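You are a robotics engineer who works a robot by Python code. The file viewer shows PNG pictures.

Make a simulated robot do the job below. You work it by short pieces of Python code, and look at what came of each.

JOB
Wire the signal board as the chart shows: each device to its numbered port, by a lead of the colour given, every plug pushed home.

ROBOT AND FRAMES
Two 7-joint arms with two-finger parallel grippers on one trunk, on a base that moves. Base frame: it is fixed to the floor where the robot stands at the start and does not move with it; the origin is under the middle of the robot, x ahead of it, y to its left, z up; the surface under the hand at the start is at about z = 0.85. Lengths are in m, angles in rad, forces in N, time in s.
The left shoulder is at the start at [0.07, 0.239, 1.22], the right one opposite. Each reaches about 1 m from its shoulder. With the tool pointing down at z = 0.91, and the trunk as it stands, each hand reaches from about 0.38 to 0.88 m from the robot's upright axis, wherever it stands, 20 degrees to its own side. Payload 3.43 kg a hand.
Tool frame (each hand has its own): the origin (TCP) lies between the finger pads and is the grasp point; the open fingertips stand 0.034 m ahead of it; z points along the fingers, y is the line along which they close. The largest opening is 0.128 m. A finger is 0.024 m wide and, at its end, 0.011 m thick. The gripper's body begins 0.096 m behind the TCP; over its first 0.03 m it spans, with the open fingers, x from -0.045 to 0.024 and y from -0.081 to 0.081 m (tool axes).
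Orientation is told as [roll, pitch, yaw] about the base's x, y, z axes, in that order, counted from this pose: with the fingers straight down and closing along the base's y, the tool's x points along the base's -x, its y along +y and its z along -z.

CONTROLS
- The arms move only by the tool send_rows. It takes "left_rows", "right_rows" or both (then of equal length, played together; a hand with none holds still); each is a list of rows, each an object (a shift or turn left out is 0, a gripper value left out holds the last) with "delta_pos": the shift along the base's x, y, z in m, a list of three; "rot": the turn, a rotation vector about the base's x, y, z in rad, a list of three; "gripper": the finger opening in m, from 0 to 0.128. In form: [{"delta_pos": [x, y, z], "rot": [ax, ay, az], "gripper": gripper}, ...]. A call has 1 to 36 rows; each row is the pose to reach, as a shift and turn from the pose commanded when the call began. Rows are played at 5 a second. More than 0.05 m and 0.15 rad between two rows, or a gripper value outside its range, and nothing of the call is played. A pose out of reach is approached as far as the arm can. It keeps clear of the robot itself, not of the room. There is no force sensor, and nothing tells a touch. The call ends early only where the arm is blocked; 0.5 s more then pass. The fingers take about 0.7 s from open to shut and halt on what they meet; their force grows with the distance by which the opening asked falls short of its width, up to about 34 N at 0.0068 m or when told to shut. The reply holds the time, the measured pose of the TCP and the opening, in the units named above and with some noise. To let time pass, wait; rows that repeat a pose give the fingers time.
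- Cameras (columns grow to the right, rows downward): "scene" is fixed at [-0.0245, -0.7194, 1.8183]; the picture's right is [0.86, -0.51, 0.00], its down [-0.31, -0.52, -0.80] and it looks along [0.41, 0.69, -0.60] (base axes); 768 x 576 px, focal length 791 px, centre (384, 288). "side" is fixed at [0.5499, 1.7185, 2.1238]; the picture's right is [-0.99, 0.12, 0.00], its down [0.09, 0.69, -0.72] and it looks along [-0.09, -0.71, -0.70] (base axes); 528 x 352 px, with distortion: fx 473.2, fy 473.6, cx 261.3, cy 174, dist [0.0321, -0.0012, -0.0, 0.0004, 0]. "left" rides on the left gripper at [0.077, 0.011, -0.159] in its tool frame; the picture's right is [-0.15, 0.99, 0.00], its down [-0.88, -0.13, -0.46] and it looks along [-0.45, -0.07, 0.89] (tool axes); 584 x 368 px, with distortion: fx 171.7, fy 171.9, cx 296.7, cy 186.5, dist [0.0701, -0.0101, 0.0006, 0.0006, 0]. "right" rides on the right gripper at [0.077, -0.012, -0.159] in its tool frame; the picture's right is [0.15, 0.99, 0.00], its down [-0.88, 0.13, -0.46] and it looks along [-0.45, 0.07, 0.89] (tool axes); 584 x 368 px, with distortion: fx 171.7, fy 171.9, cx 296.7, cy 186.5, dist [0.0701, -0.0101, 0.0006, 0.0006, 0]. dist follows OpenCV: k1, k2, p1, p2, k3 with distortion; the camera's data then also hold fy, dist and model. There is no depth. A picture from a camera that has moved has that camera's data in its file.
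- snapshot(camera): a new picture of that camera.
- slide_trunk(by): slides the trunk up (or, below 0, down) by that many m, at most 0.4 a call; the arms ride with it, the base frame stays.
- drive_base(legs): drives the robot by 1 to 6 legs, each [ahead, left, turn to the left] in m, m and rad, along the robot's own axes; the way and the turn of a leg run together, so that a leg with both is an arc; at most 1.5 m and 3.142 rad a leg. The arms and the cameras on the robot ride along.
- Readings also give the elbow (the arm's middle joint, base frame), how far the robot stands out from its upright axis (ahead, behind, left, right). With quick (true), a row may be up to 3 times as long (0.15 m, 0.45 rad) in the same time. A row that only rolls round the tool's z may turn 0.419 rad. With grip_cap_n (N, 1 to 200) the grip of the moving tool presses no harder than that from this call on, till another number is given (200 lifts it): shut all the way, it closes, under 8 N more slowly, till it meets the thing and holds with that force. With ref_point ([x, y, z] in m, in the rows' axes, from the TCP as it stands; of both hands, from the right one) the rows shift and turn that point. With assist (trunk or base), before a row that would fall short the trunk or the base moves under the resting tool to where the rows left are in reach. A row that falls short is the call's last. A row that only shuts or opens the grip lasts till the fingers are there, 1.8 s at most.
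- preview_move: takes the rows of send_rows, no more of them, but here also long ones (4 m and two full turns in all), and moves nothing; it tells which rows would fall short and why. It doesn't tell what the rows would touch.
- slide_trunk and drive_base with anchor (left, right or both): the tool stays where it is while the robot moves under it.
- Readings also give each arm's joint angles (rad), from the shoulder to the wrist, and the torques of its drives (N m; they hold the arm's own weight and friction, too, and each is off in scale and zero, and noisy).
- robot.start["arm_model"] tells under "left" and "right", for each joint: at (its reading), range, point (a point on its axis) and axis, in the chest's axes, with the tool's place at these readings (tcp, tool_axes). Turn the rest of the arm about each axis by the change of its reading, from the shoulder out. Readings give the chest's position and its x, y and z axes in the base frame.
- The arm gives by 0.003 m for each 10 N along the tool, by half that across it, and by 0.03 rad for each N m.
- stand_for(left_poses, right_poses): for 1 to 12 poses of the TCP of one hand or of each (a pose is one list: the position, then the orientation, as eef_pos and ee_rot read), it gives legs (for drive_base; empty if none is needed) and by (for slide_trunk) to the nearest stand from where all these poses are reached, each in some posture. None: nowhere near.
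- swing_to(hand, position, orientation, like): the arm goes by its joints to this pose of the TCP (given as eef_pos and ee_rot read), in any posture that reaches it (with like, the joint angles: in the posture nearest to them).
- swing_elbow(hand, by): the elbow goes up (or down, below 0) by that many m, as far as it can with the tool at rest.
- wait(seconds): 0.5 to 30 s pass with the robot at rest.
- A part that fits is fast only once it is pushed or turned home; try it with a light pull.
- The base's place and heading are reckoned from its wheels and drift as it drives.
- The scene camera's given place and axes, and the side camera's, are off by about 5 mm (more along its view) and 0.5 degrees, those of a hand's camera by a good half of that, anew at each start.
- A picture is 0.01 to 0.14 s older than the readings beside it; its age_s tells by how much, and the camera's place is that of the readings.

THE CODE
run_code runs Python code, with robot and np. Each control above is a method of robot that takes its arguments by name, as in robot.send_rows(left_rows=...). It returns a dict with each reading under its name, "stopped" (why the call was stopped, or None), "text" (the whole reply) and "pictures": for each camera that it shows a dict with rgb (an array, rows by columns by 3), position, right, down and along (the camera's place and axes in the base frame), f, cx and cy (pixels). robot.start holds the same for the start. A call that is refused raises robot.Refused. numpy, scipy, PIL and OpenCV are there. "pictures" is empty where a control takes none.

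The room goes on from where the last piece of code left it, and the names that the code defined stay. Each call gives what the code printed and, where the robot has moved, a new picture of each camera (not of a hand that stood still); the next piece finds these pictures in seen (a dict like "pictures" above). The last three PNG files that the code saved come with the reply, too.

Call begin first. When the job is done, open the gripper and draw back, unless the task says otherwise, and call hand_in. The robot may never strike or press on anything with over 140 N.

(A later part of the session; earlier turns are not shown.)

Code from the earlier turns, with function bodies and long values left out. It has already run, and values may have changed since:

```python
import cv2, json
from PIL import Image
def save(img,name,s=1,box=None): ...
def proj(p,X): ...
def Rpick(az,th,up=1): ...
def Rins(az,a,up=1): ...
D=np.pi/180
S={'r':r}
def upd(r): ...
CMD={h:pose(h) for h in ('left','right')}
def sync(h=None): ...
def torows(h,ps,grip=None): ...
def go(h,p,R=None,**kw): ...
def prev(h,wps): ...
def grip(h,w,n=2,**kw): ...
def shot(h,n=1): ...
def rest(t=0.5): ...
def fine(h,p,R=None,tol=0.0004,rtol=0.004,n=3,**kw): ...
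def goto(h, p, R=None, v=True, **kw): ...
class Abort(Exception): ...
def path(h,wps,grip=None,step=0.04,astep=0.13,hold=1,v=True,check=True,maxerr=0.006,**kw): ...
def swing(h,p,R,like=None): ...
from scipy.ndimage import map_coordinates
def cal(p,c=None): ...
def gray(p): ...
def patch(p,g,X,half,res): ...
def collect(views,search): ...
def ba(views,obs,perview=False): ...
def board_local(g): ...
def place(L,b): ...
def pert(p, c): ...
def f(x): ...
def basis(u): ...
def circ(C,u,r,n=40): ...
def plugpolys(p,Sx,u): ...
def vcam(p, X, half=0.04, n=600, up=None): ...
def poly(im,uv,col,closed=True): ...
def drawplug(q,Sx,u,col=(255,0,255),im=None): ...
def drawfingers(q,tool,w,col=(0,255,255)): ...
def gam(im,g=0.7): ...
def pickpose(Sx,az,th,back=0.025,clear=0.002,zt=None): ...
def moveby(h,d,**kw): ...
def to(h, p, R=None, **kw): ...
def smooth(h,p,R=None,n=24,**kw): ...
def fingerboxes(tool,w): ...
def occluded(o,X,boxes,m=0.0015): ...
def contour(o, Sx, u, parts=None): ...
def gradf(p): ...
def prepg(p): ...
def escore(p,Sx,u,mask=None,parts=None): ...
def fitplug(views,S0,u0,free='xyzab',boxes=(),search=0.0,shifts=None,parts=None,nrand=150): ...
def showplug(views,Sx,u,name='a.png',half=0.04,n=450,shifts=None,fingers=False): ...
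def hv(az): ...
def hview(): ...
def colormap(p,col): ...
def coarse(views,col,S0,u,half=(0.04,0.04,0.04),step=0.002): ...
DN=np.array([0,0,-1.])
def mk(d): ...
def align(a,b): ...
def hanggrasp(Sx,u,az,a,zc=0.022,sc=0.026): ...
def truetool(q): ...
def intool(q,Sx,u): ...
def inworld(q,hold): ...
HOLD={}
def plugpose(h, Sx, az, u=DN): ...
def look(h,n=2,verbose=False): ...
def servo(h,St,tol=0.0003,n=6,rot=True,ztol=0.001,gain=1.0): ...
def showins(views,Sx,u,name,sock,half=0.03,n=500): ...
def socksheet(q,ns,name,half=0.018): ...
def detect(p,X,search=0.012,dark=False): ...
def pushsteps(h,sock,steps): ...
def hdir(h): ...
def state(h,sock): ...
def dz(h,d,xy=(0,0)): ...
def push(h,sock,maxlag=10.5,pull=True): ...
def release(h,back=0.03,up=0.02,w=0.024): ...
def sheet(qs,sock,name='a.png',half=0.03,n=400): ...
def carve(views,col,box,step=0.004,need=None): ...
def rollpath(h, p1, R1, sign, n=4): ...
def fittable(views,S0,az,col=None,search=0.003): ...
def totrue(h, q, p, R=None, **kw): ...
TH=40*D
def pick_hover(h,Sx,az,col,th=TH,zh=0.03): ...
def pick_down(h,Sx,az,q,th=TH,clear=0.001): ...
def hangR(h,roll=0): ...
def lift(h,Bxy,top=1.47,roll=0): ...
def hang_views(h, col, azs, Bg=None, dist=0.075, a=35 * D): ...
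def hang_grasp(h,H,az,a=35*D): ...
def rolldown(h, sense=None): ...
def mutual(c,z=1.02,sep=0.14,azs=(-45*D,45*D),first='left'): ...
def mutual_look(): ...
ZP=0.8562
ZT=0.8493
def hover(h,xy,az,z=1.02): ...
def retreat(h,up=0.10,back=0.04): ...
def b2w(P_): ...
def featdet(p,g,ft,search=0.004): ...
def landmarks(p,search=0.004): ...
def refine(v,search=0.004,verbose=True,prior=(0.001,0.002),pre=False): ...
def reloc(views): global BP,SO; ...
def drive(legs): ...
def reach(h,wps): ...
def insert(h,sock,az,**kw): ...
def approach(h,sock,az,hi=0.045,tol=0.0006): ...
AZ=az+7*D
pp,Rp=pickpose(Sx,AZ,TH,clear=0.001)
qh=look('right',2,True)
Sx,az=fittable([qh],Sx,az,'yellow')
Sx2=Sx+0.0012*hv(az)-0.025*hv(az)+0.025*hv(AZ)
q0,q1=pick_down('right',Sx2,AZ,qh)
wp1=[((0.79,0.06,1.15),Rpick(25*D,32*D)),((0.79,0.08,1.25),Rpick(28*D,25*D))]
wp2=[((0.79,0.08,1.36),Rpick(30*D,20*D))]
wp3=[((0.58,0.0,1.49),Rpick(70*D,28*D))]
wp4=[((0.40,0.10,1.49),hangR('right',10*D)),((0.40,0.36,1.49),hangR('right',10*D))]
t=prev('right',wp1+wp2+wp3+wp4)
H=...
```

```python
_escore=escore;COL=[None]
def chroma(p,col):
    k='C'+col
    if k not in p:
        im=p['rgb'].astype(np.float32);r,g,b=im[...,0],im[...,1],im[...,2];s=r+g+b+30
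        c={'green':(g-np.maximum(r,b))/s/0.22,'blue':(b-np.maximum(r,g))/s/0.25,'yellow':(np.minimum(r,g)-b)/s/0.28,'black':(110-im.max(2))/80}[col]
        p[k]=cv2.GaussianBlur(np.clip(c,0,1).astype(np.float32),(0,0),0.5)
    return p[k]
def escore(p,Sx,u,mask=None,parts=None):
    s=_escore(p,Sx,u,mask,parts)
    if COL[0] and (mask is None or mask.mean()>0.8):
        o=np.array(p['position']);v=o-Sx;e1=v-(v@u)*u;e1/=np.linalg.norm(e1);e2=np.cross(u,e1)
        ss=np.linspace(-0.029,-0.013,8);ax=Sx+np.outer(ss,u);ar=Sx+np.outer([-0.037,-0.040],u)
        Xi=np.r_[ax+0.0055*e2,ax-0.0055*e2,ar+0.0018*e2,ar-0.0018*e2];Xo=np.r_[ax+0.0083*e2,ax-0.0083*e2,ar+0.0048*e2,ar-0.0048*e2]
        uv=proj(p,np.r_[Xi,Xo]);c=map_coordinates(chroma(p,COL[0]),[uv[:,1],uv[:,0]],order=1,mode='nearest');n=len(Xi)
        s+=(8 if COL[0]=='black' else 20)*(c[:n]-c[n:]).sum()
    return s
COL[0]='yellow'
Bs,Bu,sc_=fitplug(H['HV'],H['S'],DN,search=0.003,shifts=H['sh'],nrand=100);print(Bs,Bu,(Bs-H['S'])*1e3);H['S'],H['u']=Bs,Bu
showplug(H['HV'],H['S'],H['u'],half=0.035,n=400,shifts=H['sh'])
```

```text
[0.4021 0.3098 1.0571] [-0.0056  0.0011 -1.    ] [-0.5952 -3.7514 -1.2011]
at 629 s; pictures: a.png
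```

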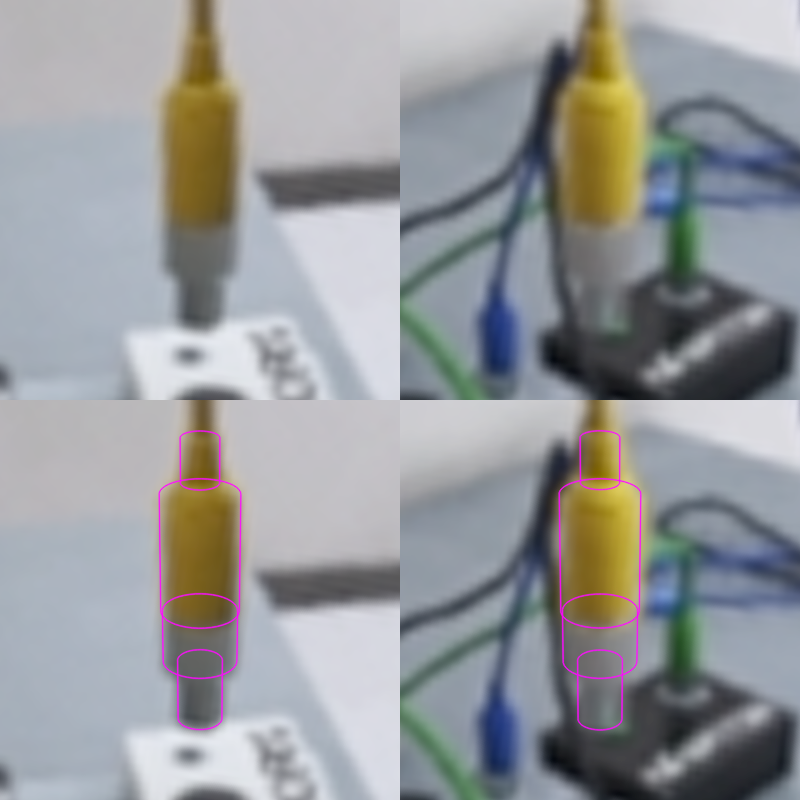

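```python
q0,q1=hang_grasp('left',H,-65*D)
rolldown('right');COL[0]=None
Q=mutual((0.42,0.30),z=1.04,first='left')
```

```text
refine n 22 c [-0.7 -1.2 -1.3 -1.1 -0.2 -0.9] rms 0.5
in tool [ 0.0156 -0.0005  0.0433] [0.5753 0.0065 0.8179] refit mm [ 0.  -0.2 -0.3]
w 0.0128
right at [0.4375 0.1599 1.2245] err mm [-0.7 -1.5  1.6] rot [ 0.001  0.001 -0.001] w 0.0124 q [ 1.28  0.62 -0.65  1.87  1.71 -1.67 -0.2 ]
refine n 32 c [-1.3 -0.8 -0.9  0.2  1.1 -0.2] rms 0.6
refine n 26 c [-0.  -2.   1.   1.6  4.3  0.6] rms 1.0
left fit minus hold (tool mm) [ 0.5  0.6 -0.1]
right fit minus hold (tool mm) [-0.1  0.1 -1.2]
at 648 s; pictures: scene, right, left, side, a.png
```

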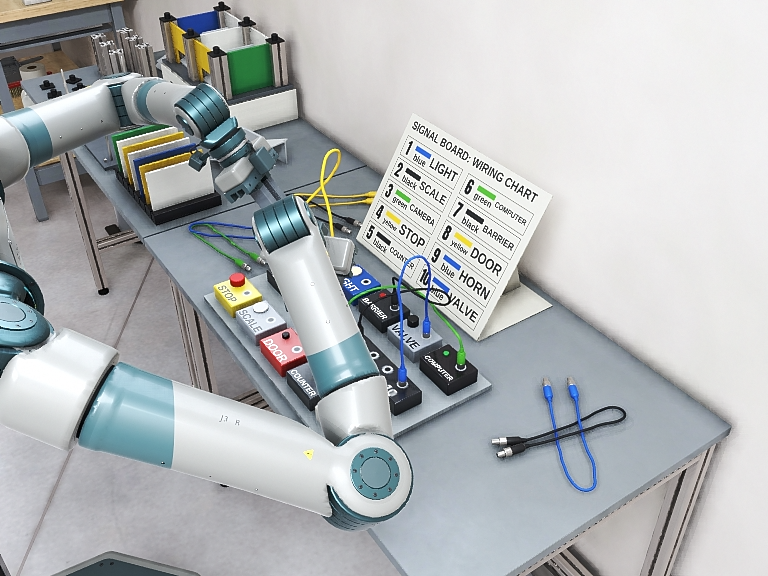

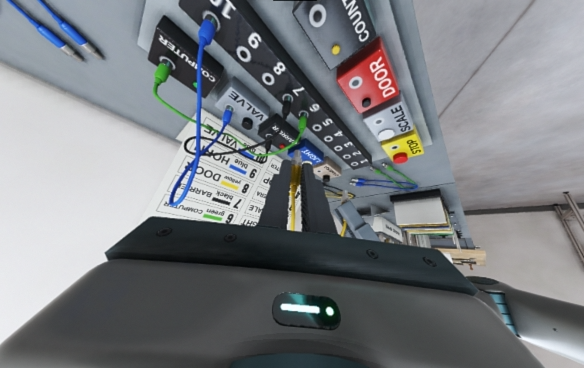

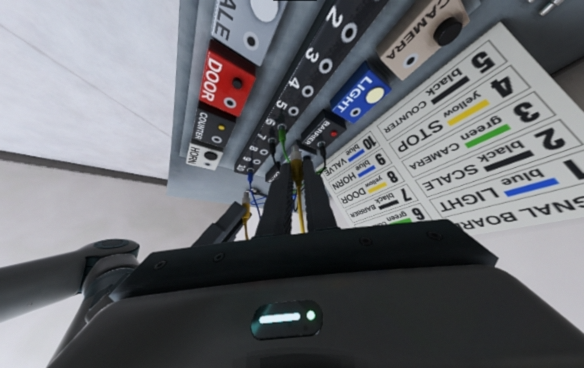

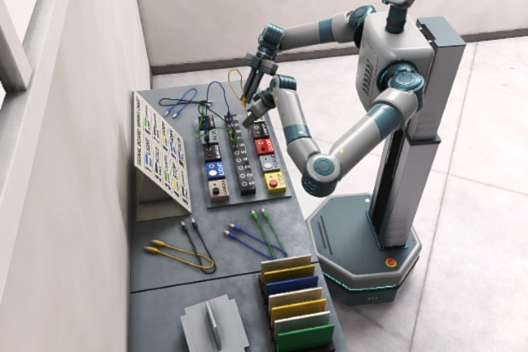

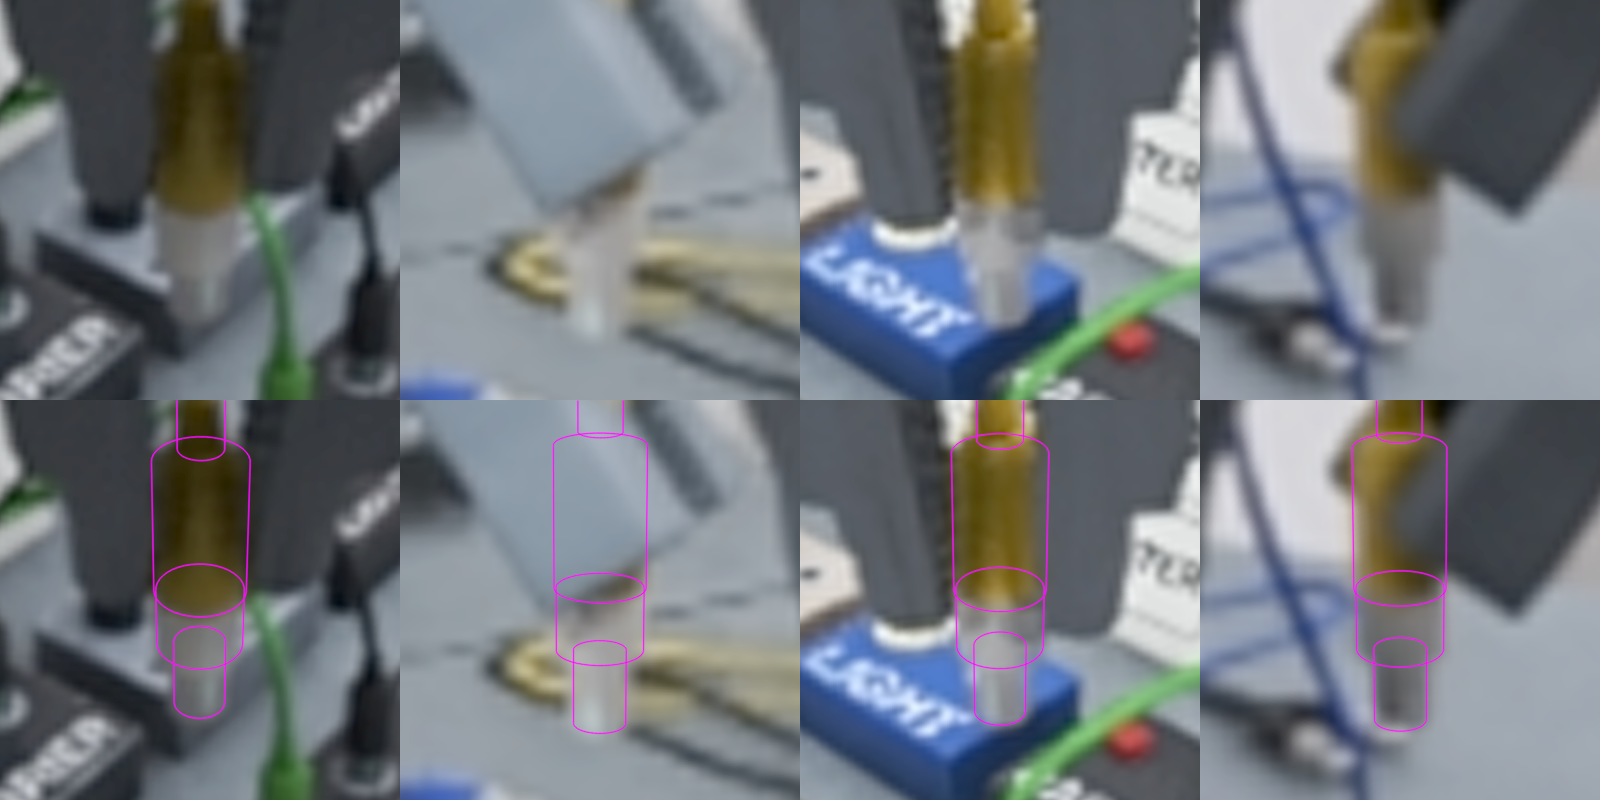

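```python
HOLD['right']=(HOLD['right'][0]+[-0.0002,0,-0.0008],HOLD['right'][1]);HOLD['left']=(HOLD['left'][0]+[0.0002,0.0002,0],HOLD['left'][1])
hover('left',(0.39,0.37),-55*D,1.01)
ok,qs=insert('right','p8',20*D)
if ok:
    retreat('right',up=0.12);go('right',(0.36,0.03,1.14),Rins(45*D,25*D))
    ok,qs=insert('left','DOOR',-55*D,zh=0.99)
    if ok: retreat('left',up=0.10,back=0.08);go('left',(0.40,0.52,1.12),Rins(-60*D,30*D))
```

```text
servo 0 n 22 e mm [-0.69  1.52 -2.6 ] tilt deg [-0.1 -0. ] c [-1.  -1.3  0.4  0.6  3.2  0.1]
  servo 1 n 22 e mm [ 0.99 -0.71 -0.53] tilt deg [-0.1 -0. ] c [-1.1  0.1 -0.   0.3  2.   0.3]
  servo 0 n 22 e mm [ 0.99 -0.7  -5.03] tilt deg [-0.1 -0. ] c [-1.1  0.1 -0.   0.3  2.   0.3]
  servo 1 n 20 e mm [ 0.14  0.47 -1.61] tilt deg [-0.1 -0.1] c [ 0.4 -0.8  0.5  1.8  1.   1.1]
  servo 2 n 20 e mm [ 0.27 -0.41  0.23] tilt deg [-0.1 -0. ] c [-2.  -0.2  0.5  0.2  0.6  0.7]
push (height,lag) [(14.5, 0.3), (12.2, -0.1), (11.2, 0.9), (9.6, 1.3), (7.7, 1.4), (6.8, 2.5), (5.9, 3.6), (5.1, 4.9), (2.3, 4.0), (0.9, 4.6), (0.8, 6.6), (0.8, 8.5), (0.8, 10.5)] xy [-0.2  0.2] w 0.0123 n 19
pull: lag -2.3 moved 0.20 mm
again: height 0.8 lag 8.3
right at [0.3584 0.0294 1.1387] err mm [-1.6 -0.6 -1.3] rot [-0.002  0.003  0.001] w 0.0242 q [ 1.22  1.   -0.78  2.28  1.56 -1.66  0.4 ]
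  servo 0 n 15 e mm [-0.18 -0.44 -2.38] tilt deg [-0.2 -0. ] c [-1.1 -0.1 -1.7 -0.2  1.4 -1.3]
  servo 1 n 19 e mm [-0.67 -0.45 -0.03] tilt deg [-0.2 -0. ] c [-1.  -0.  -1.1 -0.3 -0.  -0.4]
  servo 0 n 19 e mm [-0.67 -0.45 -4.53] tilt deg [-0.2 -0. ] c [-1.  -0.  -1.1 -0.3 -0.  -0.4]
  servo 1 n 19 e mm [-0.54  0.5  -1.58] tilt deg [-0.1 -0. ] c [-0.2 -0.6 -0.7 -0.8  0.3 -0.4]
  servo 2 n 19 e mm [-0.23 -0.51  0.32] tilt deg [-0.1 -0. ] c [ 1.  -0.4 -1.2  0.1  0.3 -1.8]
push (height,lag) [(14.4, 0.2), (12.4, 0.2), (10.9, 0.7), (9.8, 1.6), (9.1, 3.0), (7.0, 2.8), (6.1, 3.9), (5.4, 5.2), (3.3, 5.1), (1.8, 5.6), (0.7, 6.5), (0.7, 8.5), (0.7, 10.5), (0.6, 12.5)] xy [-0.  -0.3] w 0.0128 n 19
pull: lag -2.4 moved 0.10 mm
again: height 0.7 lag 8.5
Traceback (most recent call last):
  File "code65", line 8, in <module>
    if ok: retreat('left',up=0.10,back=0.08);go('left',(0.40,0.52,1.12),Rins(-60*D,30*D))
           ~~~~~~~^^^^^^^^^^^^^^^^^^^^^^^^^^
  File "code46", line 2, in retreat
    def retreat(h,up=0.10,back=0.04): moveby(h,-back*hdir(h)+[0,0,up],step=0.025,v=False)
                                      ~~~~~~^^^^^^^^^^^^^^^^^^^^^^^^^^^^^^^^^^^^^^^^^^^^^
  File "code16", line 2, in moveby
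    def moveby(h,d,**kw): return path(h,[(CMD[h][0]+np.array(d),None)],**kw)
                                 ~~~~^^^^^^^^^^^^^^^^^^^^^^^^^^^^^^^^^^^^^^^
  File "code9", line 6, in path
    if 'every row is in reach' not in t: raise Abort('preview: '+t)
                                         ^^^^^^^^^^^^^^^^^^^^^^^^^^
Abort: preview: left hand would fall short: row 2 (row 2: joint 4 at its end (1 is at the shoulder); short by 0.038 m and 0.0 rad; the last pose is in reach with the trunk moved by 0.1 m; with assist the robot looks for a place from which the rows are in reach)
at 701 s; pictures: scene, right, left, side, p8.png, DOOR.png
```

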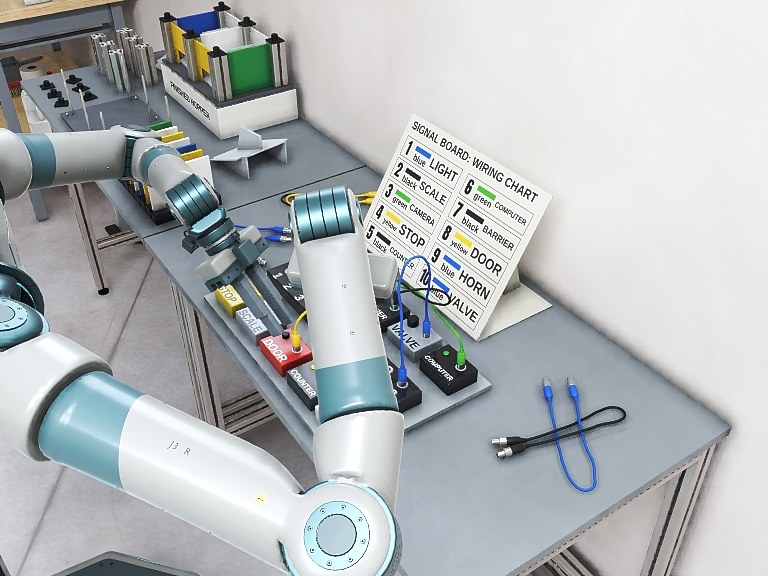

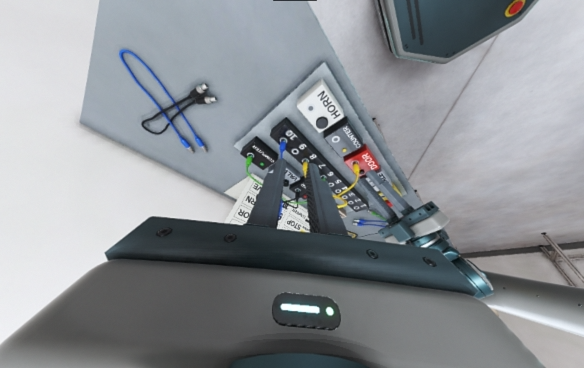

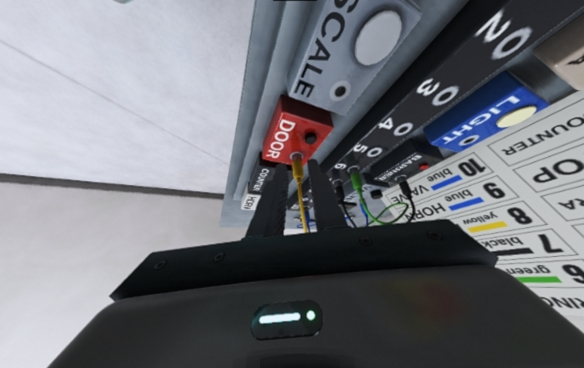

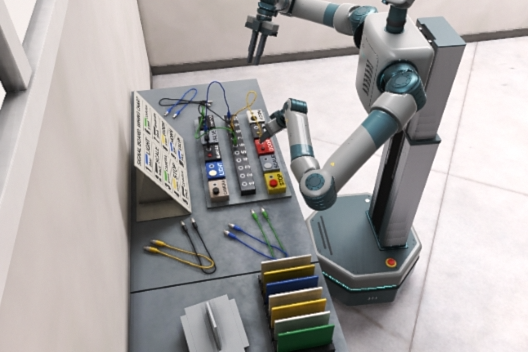

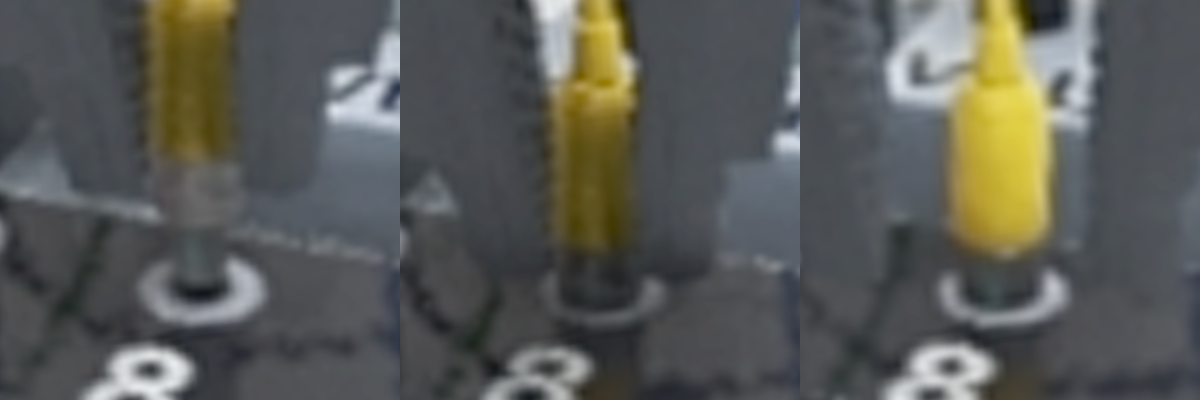

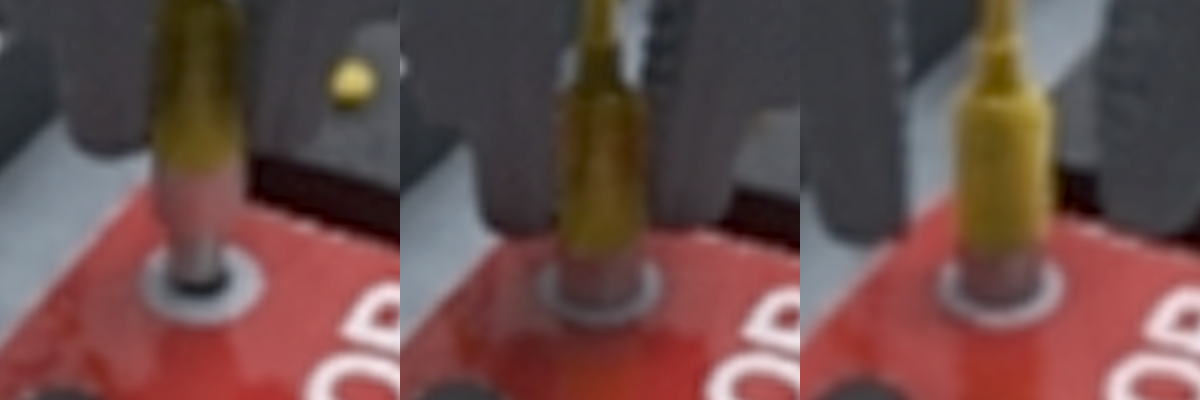

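```python
path('left',[(CMD['left'][0]+[0,0.04,0.04],None),((0.38,0.52,1.10),Rins(-65*D,30*D))],step=0.025)
go('right',(0.50,-0.10,1.10),Rins(20*D,15*D),grip=0.128,v=False)
go('right',(0.665,-0.09,0.95),Rins(0*D,25*D));rest();qb=look('right',3,True)
w=vcam(qb,np.array([0.635,-0.085,0.855]),0.12,1000);Image.fromarray(gam(w['rgb'],0.8)).save('a.png')
save(shot('scene',2)['rgb'],'c.png',4,(240,200,480,420))
```

```text
left at [0.3787 0.5201 1.0992] err mm [-1.3  0.1 -0.8] rot [-0.003  0.001  0.   ] w 0.0235 q [ 1.36  1.13 -1.15  2.18  1.67 -1.28 -0.09]
right at [ 0.6635 -0.0912  0.9485] err mm [-1.5 -1.2 -1.5] rot [0.002 0.001 0.002] w 0.1281 q [ 1.12  0.67 -0.96  1.24  0.96 -1.34  0.43]
refine: no landmarks
at 709 s; pictures: scene, right, left, side, a.png, c.png
```

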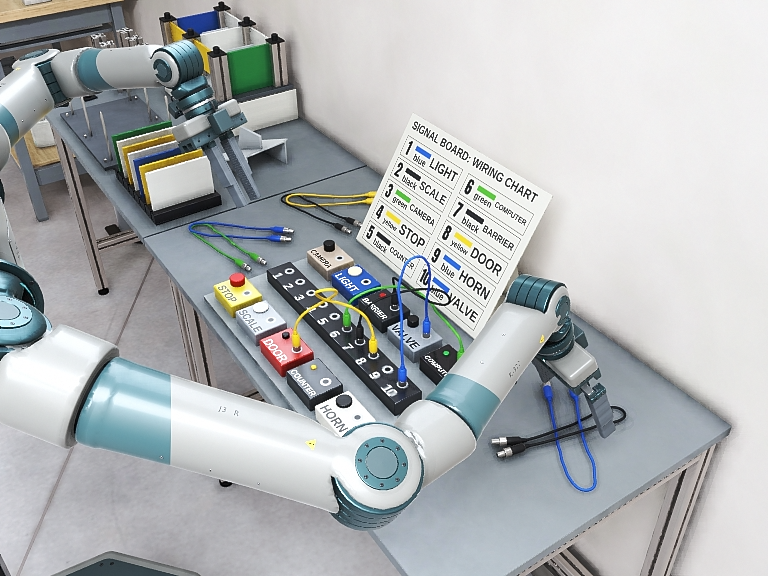

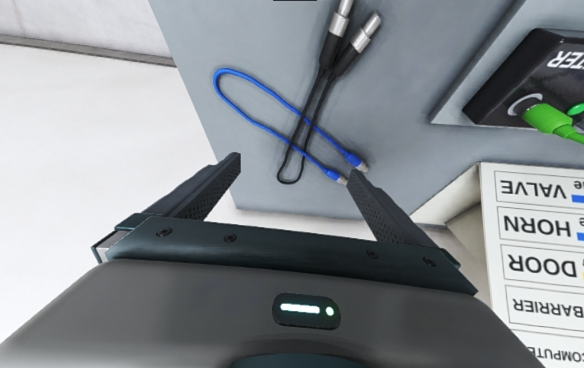

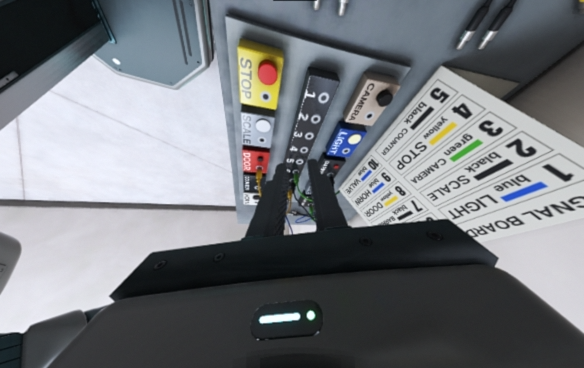

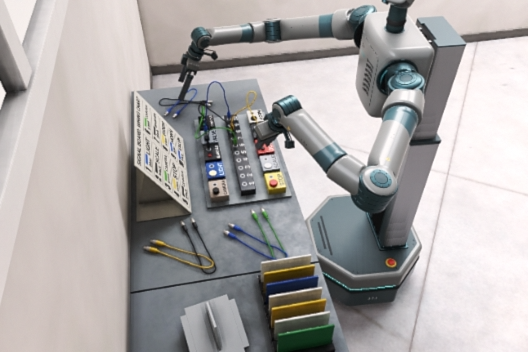

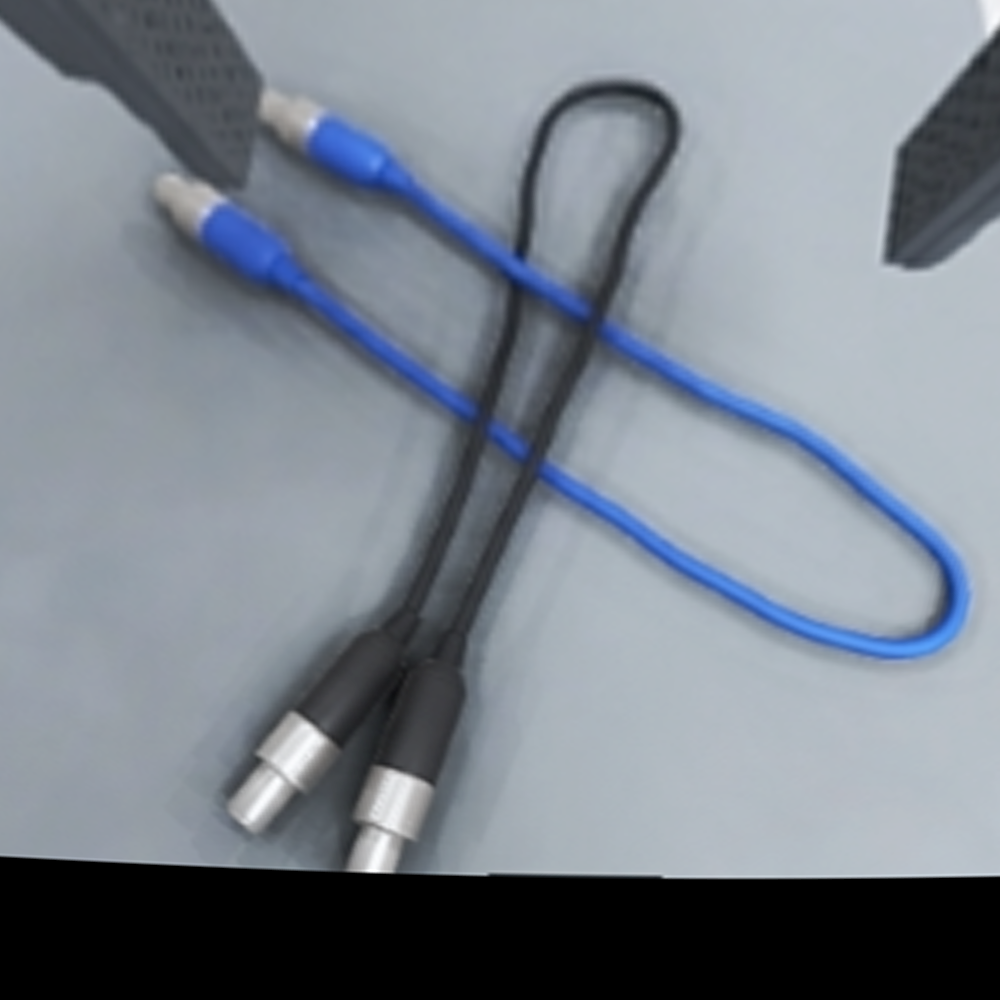

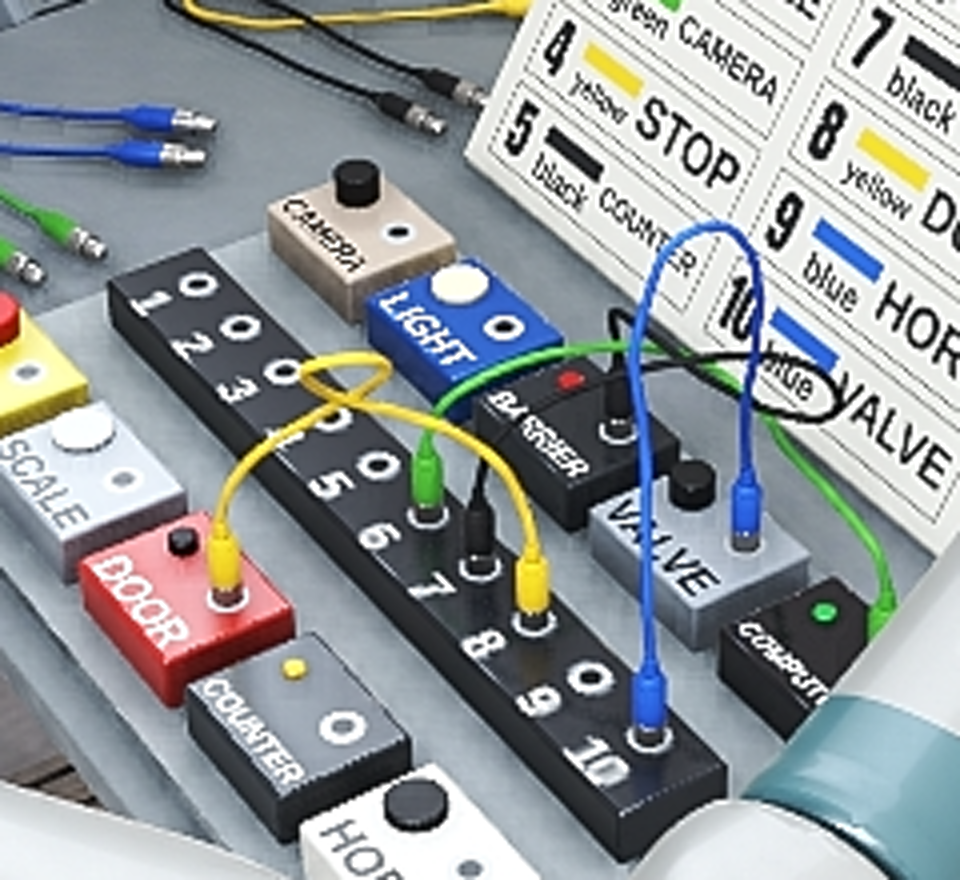

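```python
go('right',(0.57,-0.075,0.95),Rins(-4*D,0),grip=0.06);rest();qa=look('right',3,True)
COL[0]='black'
SA,aA=fittable([qa],(0.555,-0.074),176*D,'black');SB,aB=fittable([qa],(0.561,-0.050),156*D,None);print(SA,aA/D,SB,aB/D)
def findplug(v,S0,az0):
    best=None
    for da in (-10,0,10):
        S1,u1,s=fitplug(v,np.r_[S0[:2],ZP],hv(az0+da*D),free='xya',search=0.004,nrand=60)
        if best is None or s>best[2]: best=(S1,np.arctan2(u1[1],u1[0]),s)
    return best[:2]
SA,aA=findplug([qa],SA,aA);SB,aB=findplug([qa],SB,aB);print(SA,aA/D,SB,aB/D)
w=vcam(qa,(SA+SB)/2,0.05,700,up=[1,0,0]);raw=w['rgb'].copy();drawplug(w,SA,hv(aA));drawplug(w,SB,hv(aB))
c=SA+0.0135*hv(aA);e=hv(aA+np.pi/2)
for s in (1,-1): poly(w['rgb'],proj(w,np.array([c+a*0.012*hv(aA)+s*b*e for a,b in ((1,.007),(1,.018),(-1,.018),(-1,.007))])),(0,255,255))
Image.fromarray(gam(np.hstack([raw,w['rgb']]),0.8)).save('a.png')
```

```text
right at [ 0.5716 -0.0747  0.9506] err mm [1.6 0.3 0.6] rot [-0.001  0.002  0.001] w 0.0599 q [ 1.18  0.65 -0.99  1.25  1.16 -1.77  0.53]
refine n 6 c [-0.5 -0.1 -1.1  1.3  0.9  1. ] rms 0.6
[ 0.556  -0.0744  0.8562] 171.43592273233855 [ 0.5637 -0.0511  0.8562] 151.5260719259122
[ 0.556  -0.0744  0.8562] 171.43309466642552 [ 0.5637 -0.0511  0.8562] 151.52888021220568
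at 711 s; pictures: scene, right, side, a.png
```

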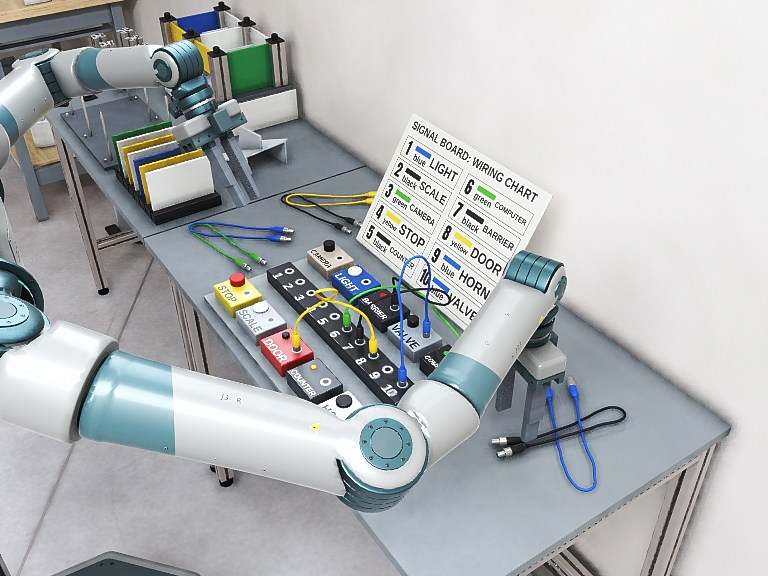

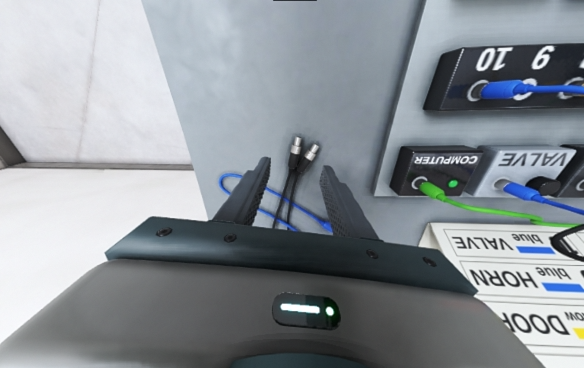

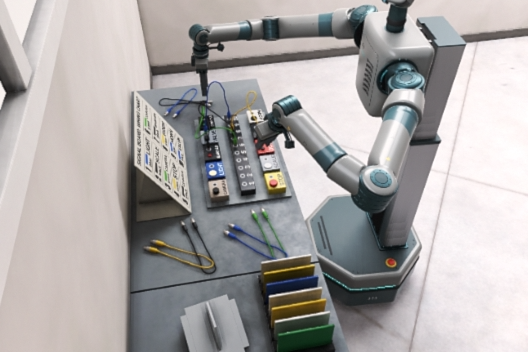

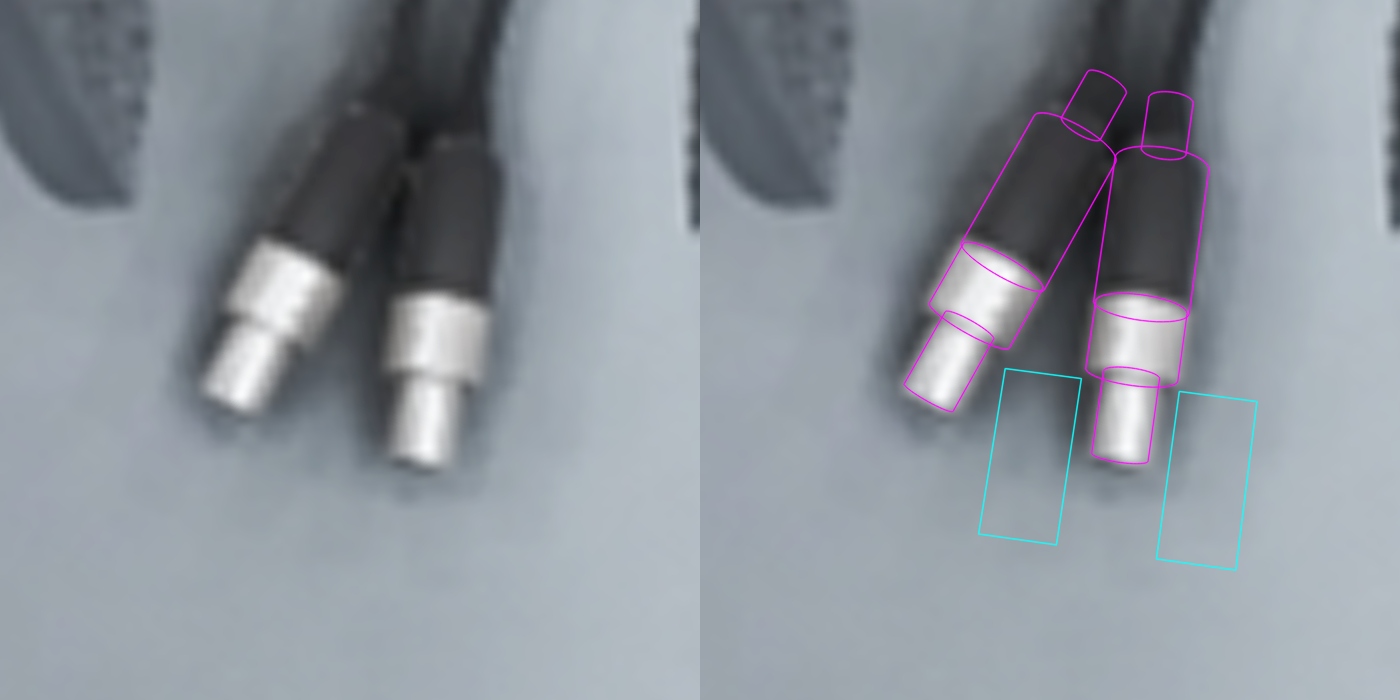

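```python
Rv=Rins(aA-np.pi,0);pv=SA+0.0142*hv(aA);pv[2]=ZT+0.002+0.034
totrue('right',qa,pv+[0,0,0.03],Rv,grip=0.016,step=0.02);q=look('right',1)
totrue('right',q,pv+[0,0,0.014],Rv,step=0.01);q=look('right',1);print((pv-truetool(q)[0])*1e3)
totrue('right',q,pv,Rv,step=0.004);q0=look('right',2);print((pv-truetool(q0)[0])*1e3)
upd(robot.send_rows(right_rows=[{'gripper':w} for w in (0.012,0.008,0.004,0.0,0.0)]));rest();print(S['r']['right_width'])
q1=look('right',2)
moveby('right',[0,0,0.03],step=0.01,v=False);moveby('right',[0.05,-0.01,0.15],step=0.015);rest();q2=look('right',2)
ims=[]
for q in (q0,q1,q2):
    p,R=truetool(q);ims.append(vcam(q,p+R@np.array([-0.02,0,0.03]),0.05,450,up=-R[:,0])['rgb'])
Image.fromarray(gam(np.hstack(ims))).save('a.png')
save(shot('side',3)['rgb'],'b.png',6,(130,30,260,140))
```

```text
right at [ 0.5412 -0.0738  0.9163] err mm [-0.1 -0.7  1.7] rot [-0.003  0.002 -0.001] w 0.0162 q [ 1.08  0.7  -0.97  1.37  1.15 -1.74  0.67]
right at [ 0.5425 -0.0703  0.8984] err mm [0.8 1.1 1.2] rot [-0.003  0.006  0.001] w 0.0162 q [ 1.08  0.69 -1.01  1.35  1.15 -1.7   0.66]
[ -0.2092  -0.7572 -12.8006]
right at [ 0.5409 -0.0742  0.8846] err mm [-0.6 -2.1  0.2] rot [-0.001 -0.002  0.002] w 0.0162 q [ 1.05  0.7  -1.01  1.35  1.14 -1.67  0.66]
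[0.9727 1.1463 0.1385]
0.008
right at [ 0.5942 -0.0808  1.0625] err mm [ 2.7  1.3 -1.9] rot [-0.001  0.001  0.001] w 0.008 q [ 1.42  0.63 -1.09  1.14  1.28 -1.86  0.58]
at 720 s; pictures: scene, right, side, a.png, b.png
```

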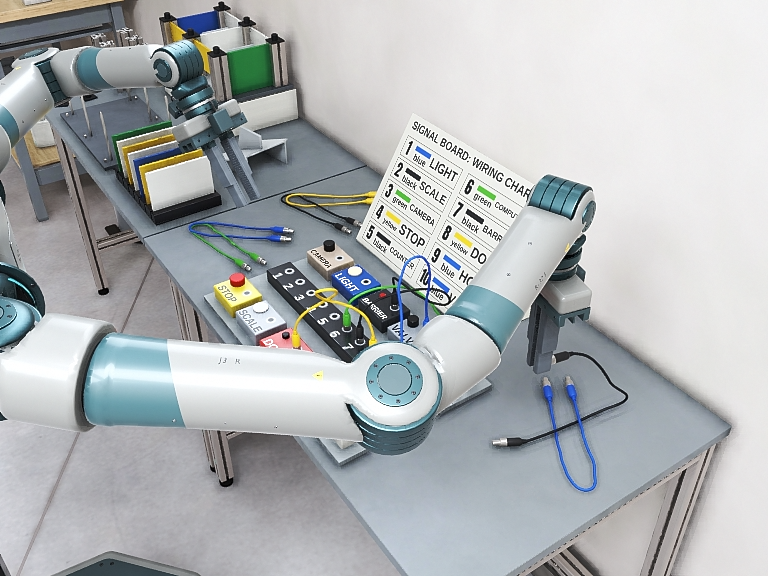

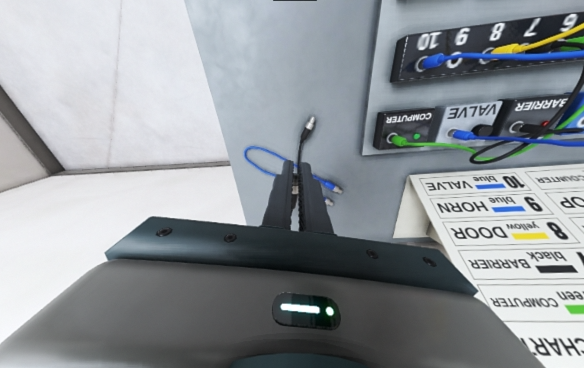

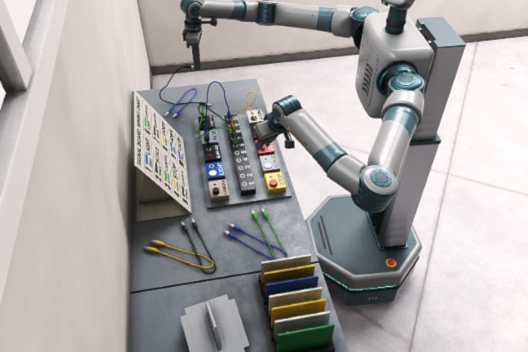

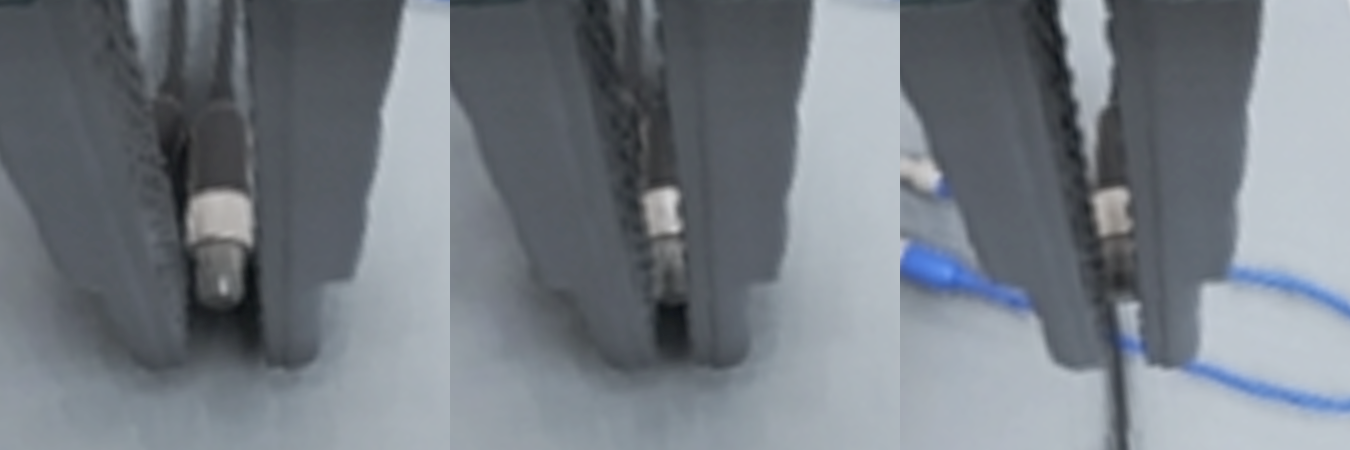

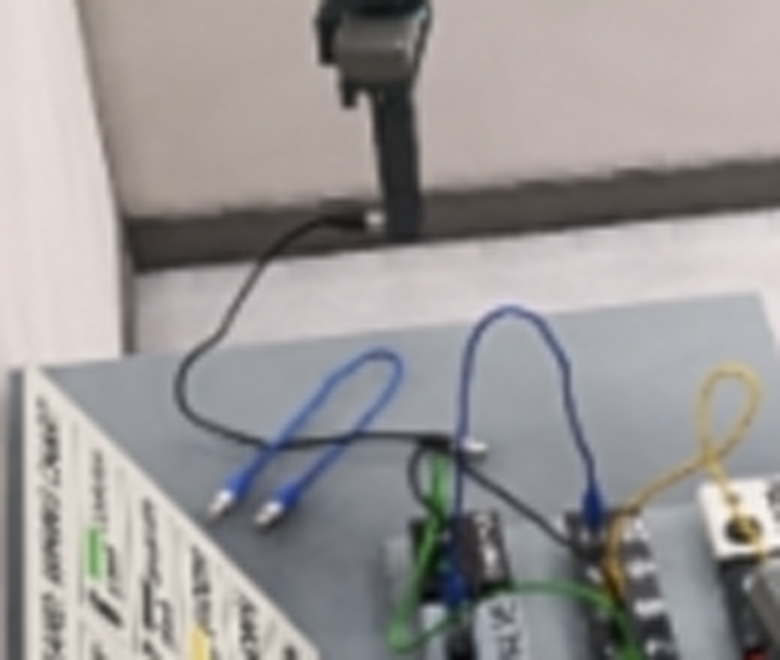

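```python
cands=[]
for xx in (0.72,0.70,0.68,0.66,0.64):
  for a_ in (25,35,45):
    wp=[((xx,-0.08,1.18),Rins(0,a_*D*0.8)),((xx,-0.08,1.36),Rins(0,a_*D))]
    if reach('right',wp): cands.append(wp);break
  if cands: break
wp=cands[0];print(xx,a_)
ims=[]
path('right',wp[:1],step=0.012);rest();ims.append(shot('side',2)['rgb'][0:140,120:240])
go('right',(xx,-0.08,1.27),step=0.008);rest();ims.append(shot('side',2)['rgb'][0:140,120:240])
path('right',wp[1:],step=0.008);rest();ims.append(shot('side',2)['rgb'][0:140,120:240])
save(np.hstack(ims),'b.png',4.5)
```

```text
0.72 35
right at [ 0.7198 -0.0802  1.18  ] err mm [-0.2 -0.2  0. ] rot [0.001 0.002 0.001] w 0.008 q [ 1.56  0.55 -1.04  0.97  1.08 -1.52  0.31]
right at [ 0.7203 -0.0803  1.2692] err mm [ 0.3 -0.3 -0.8] rot [-0.001  0.002  0.001] w 0.008 q [ 1.71  0.48 -1.05  0.8   1.1  -1.6   0.23]
right at [ 0.7197 -0.0804  1.3601] err mm [-0.3 -0.4  0.1] rot [-0.002  0.005  0.   ] w 0.008 q [ 1.82  0.45 -1.01  0.76  1.07 -1.59  0.21]
at 732 s; pictures: scene, right, side, b.png
```

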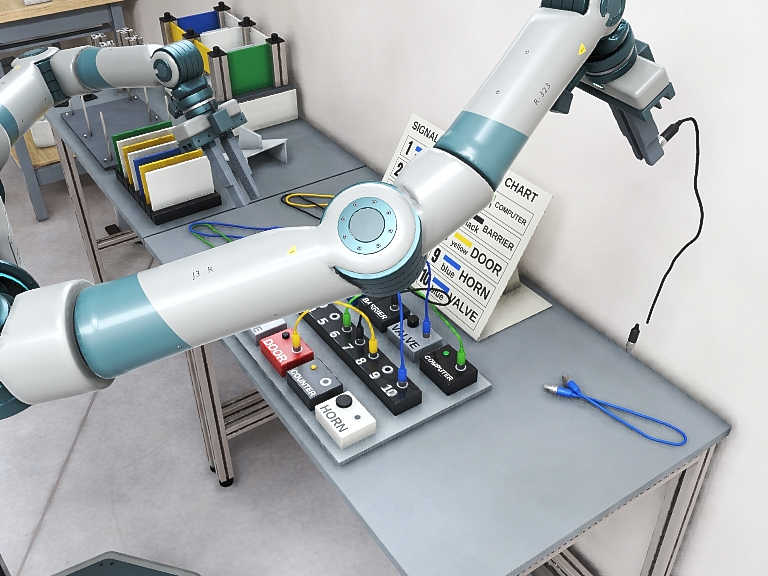

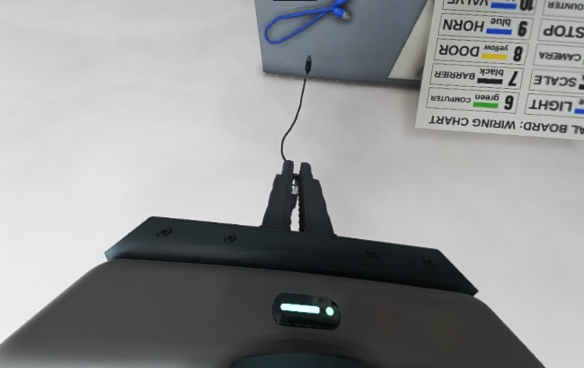

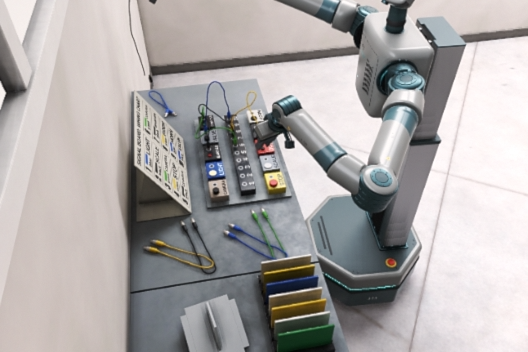

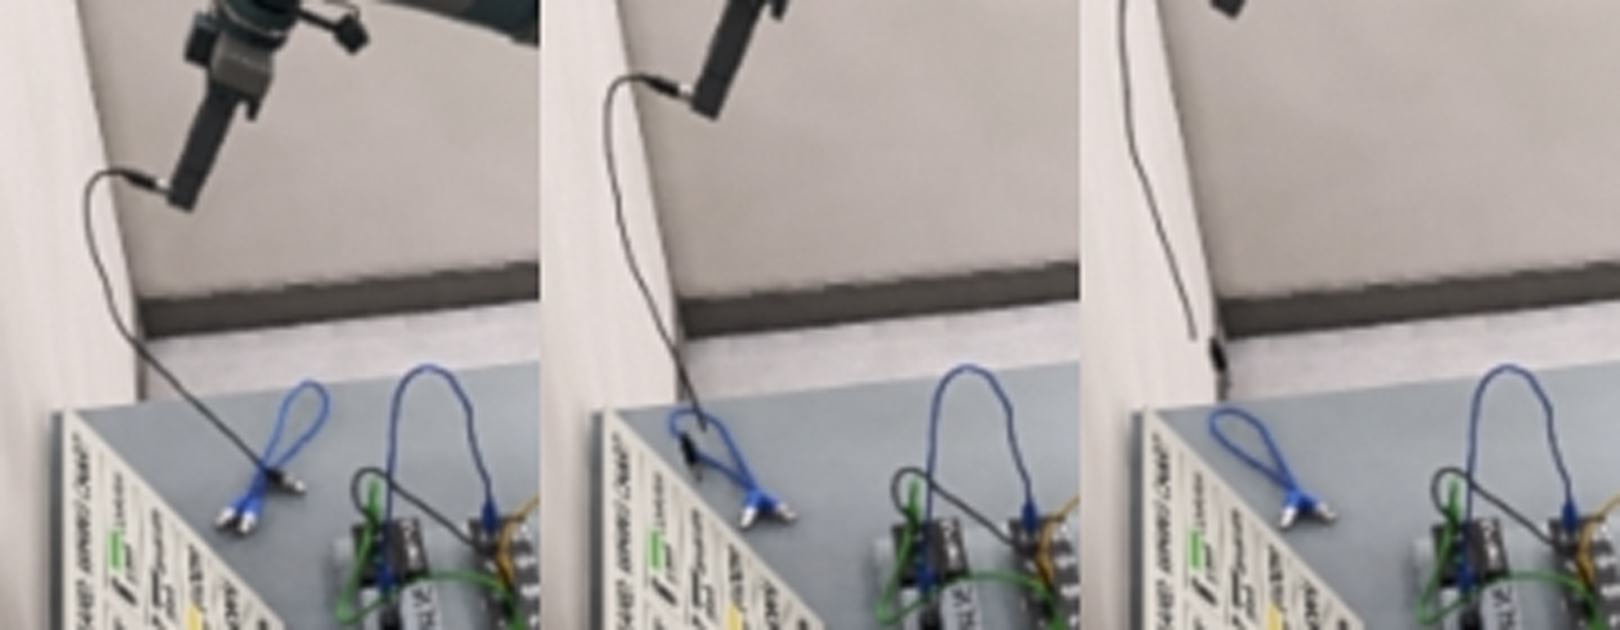

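```python
d=hv(50*D);e=hv(140*D)
smooth('right',(0.54,-0.08,1.36),Rins(10*D,38*D),n=16)
Bl=np.array([0.50,-0.03,0]);Af=np.array([0.565,-0.055,0])
def P3(t,z,base=Bl): return base+t*d+[0,0,z]
wp1=rollpath('right',P3(0.06,1.36),Rpick(50*D,55*D),1,n=6)
wp2=[(P3(0.06,1.27),Rpick(50*D,58*D)),(P3(-0.03,1.19),Rpick(50*D,62*D)),(P3(-0.06,1.09,(Bl+Af)/2),Rpick(50*D,72*D)),(P3(-0.03,0.98,Af),Rpick(50*D,84*D)),(P3(0,0.90,Af),Rpick(50*D,90*D))]
t=prev('right',wp1+wp2);print(t)
if 'every row' in t:
    path('right',wp1,step=0.02,astep=0.08);rest(3)
    path('right',wp2,step=0.012);rest()
    save(shot('side',3)['rgb'],'b.png',6,(140,40,280,140))
```

```text
right at [ 0.5393 -0.0811  1.3587] err mm [-0.7 -1.1 -1.3] rot [-0.001  0.008  0.003] w 0.008 q [ 1.68  0.86 -0.88  1.64  1.33 -1.77  0.48]
every row is in reach
right at [0.5362 0.0159 1.3599] err mm [-2.4 -0.1 -0.1] rot [ 0.001 -0.003  0.002] w 0.008 q [ 1.9   0.82 -1.26  1.45  1.85 -1.53  3.01]
right at [ 0.5652 -0.055   0.9001] err mm [0.2 0.  0.1] rot [ 0.004 -0.002  0.002] w 0.008 q [ 1.46  0.69 -1.71  1.26  1.56 -1.34  2.84]
at 762 s; pictures: scene, right, side, b.png
```

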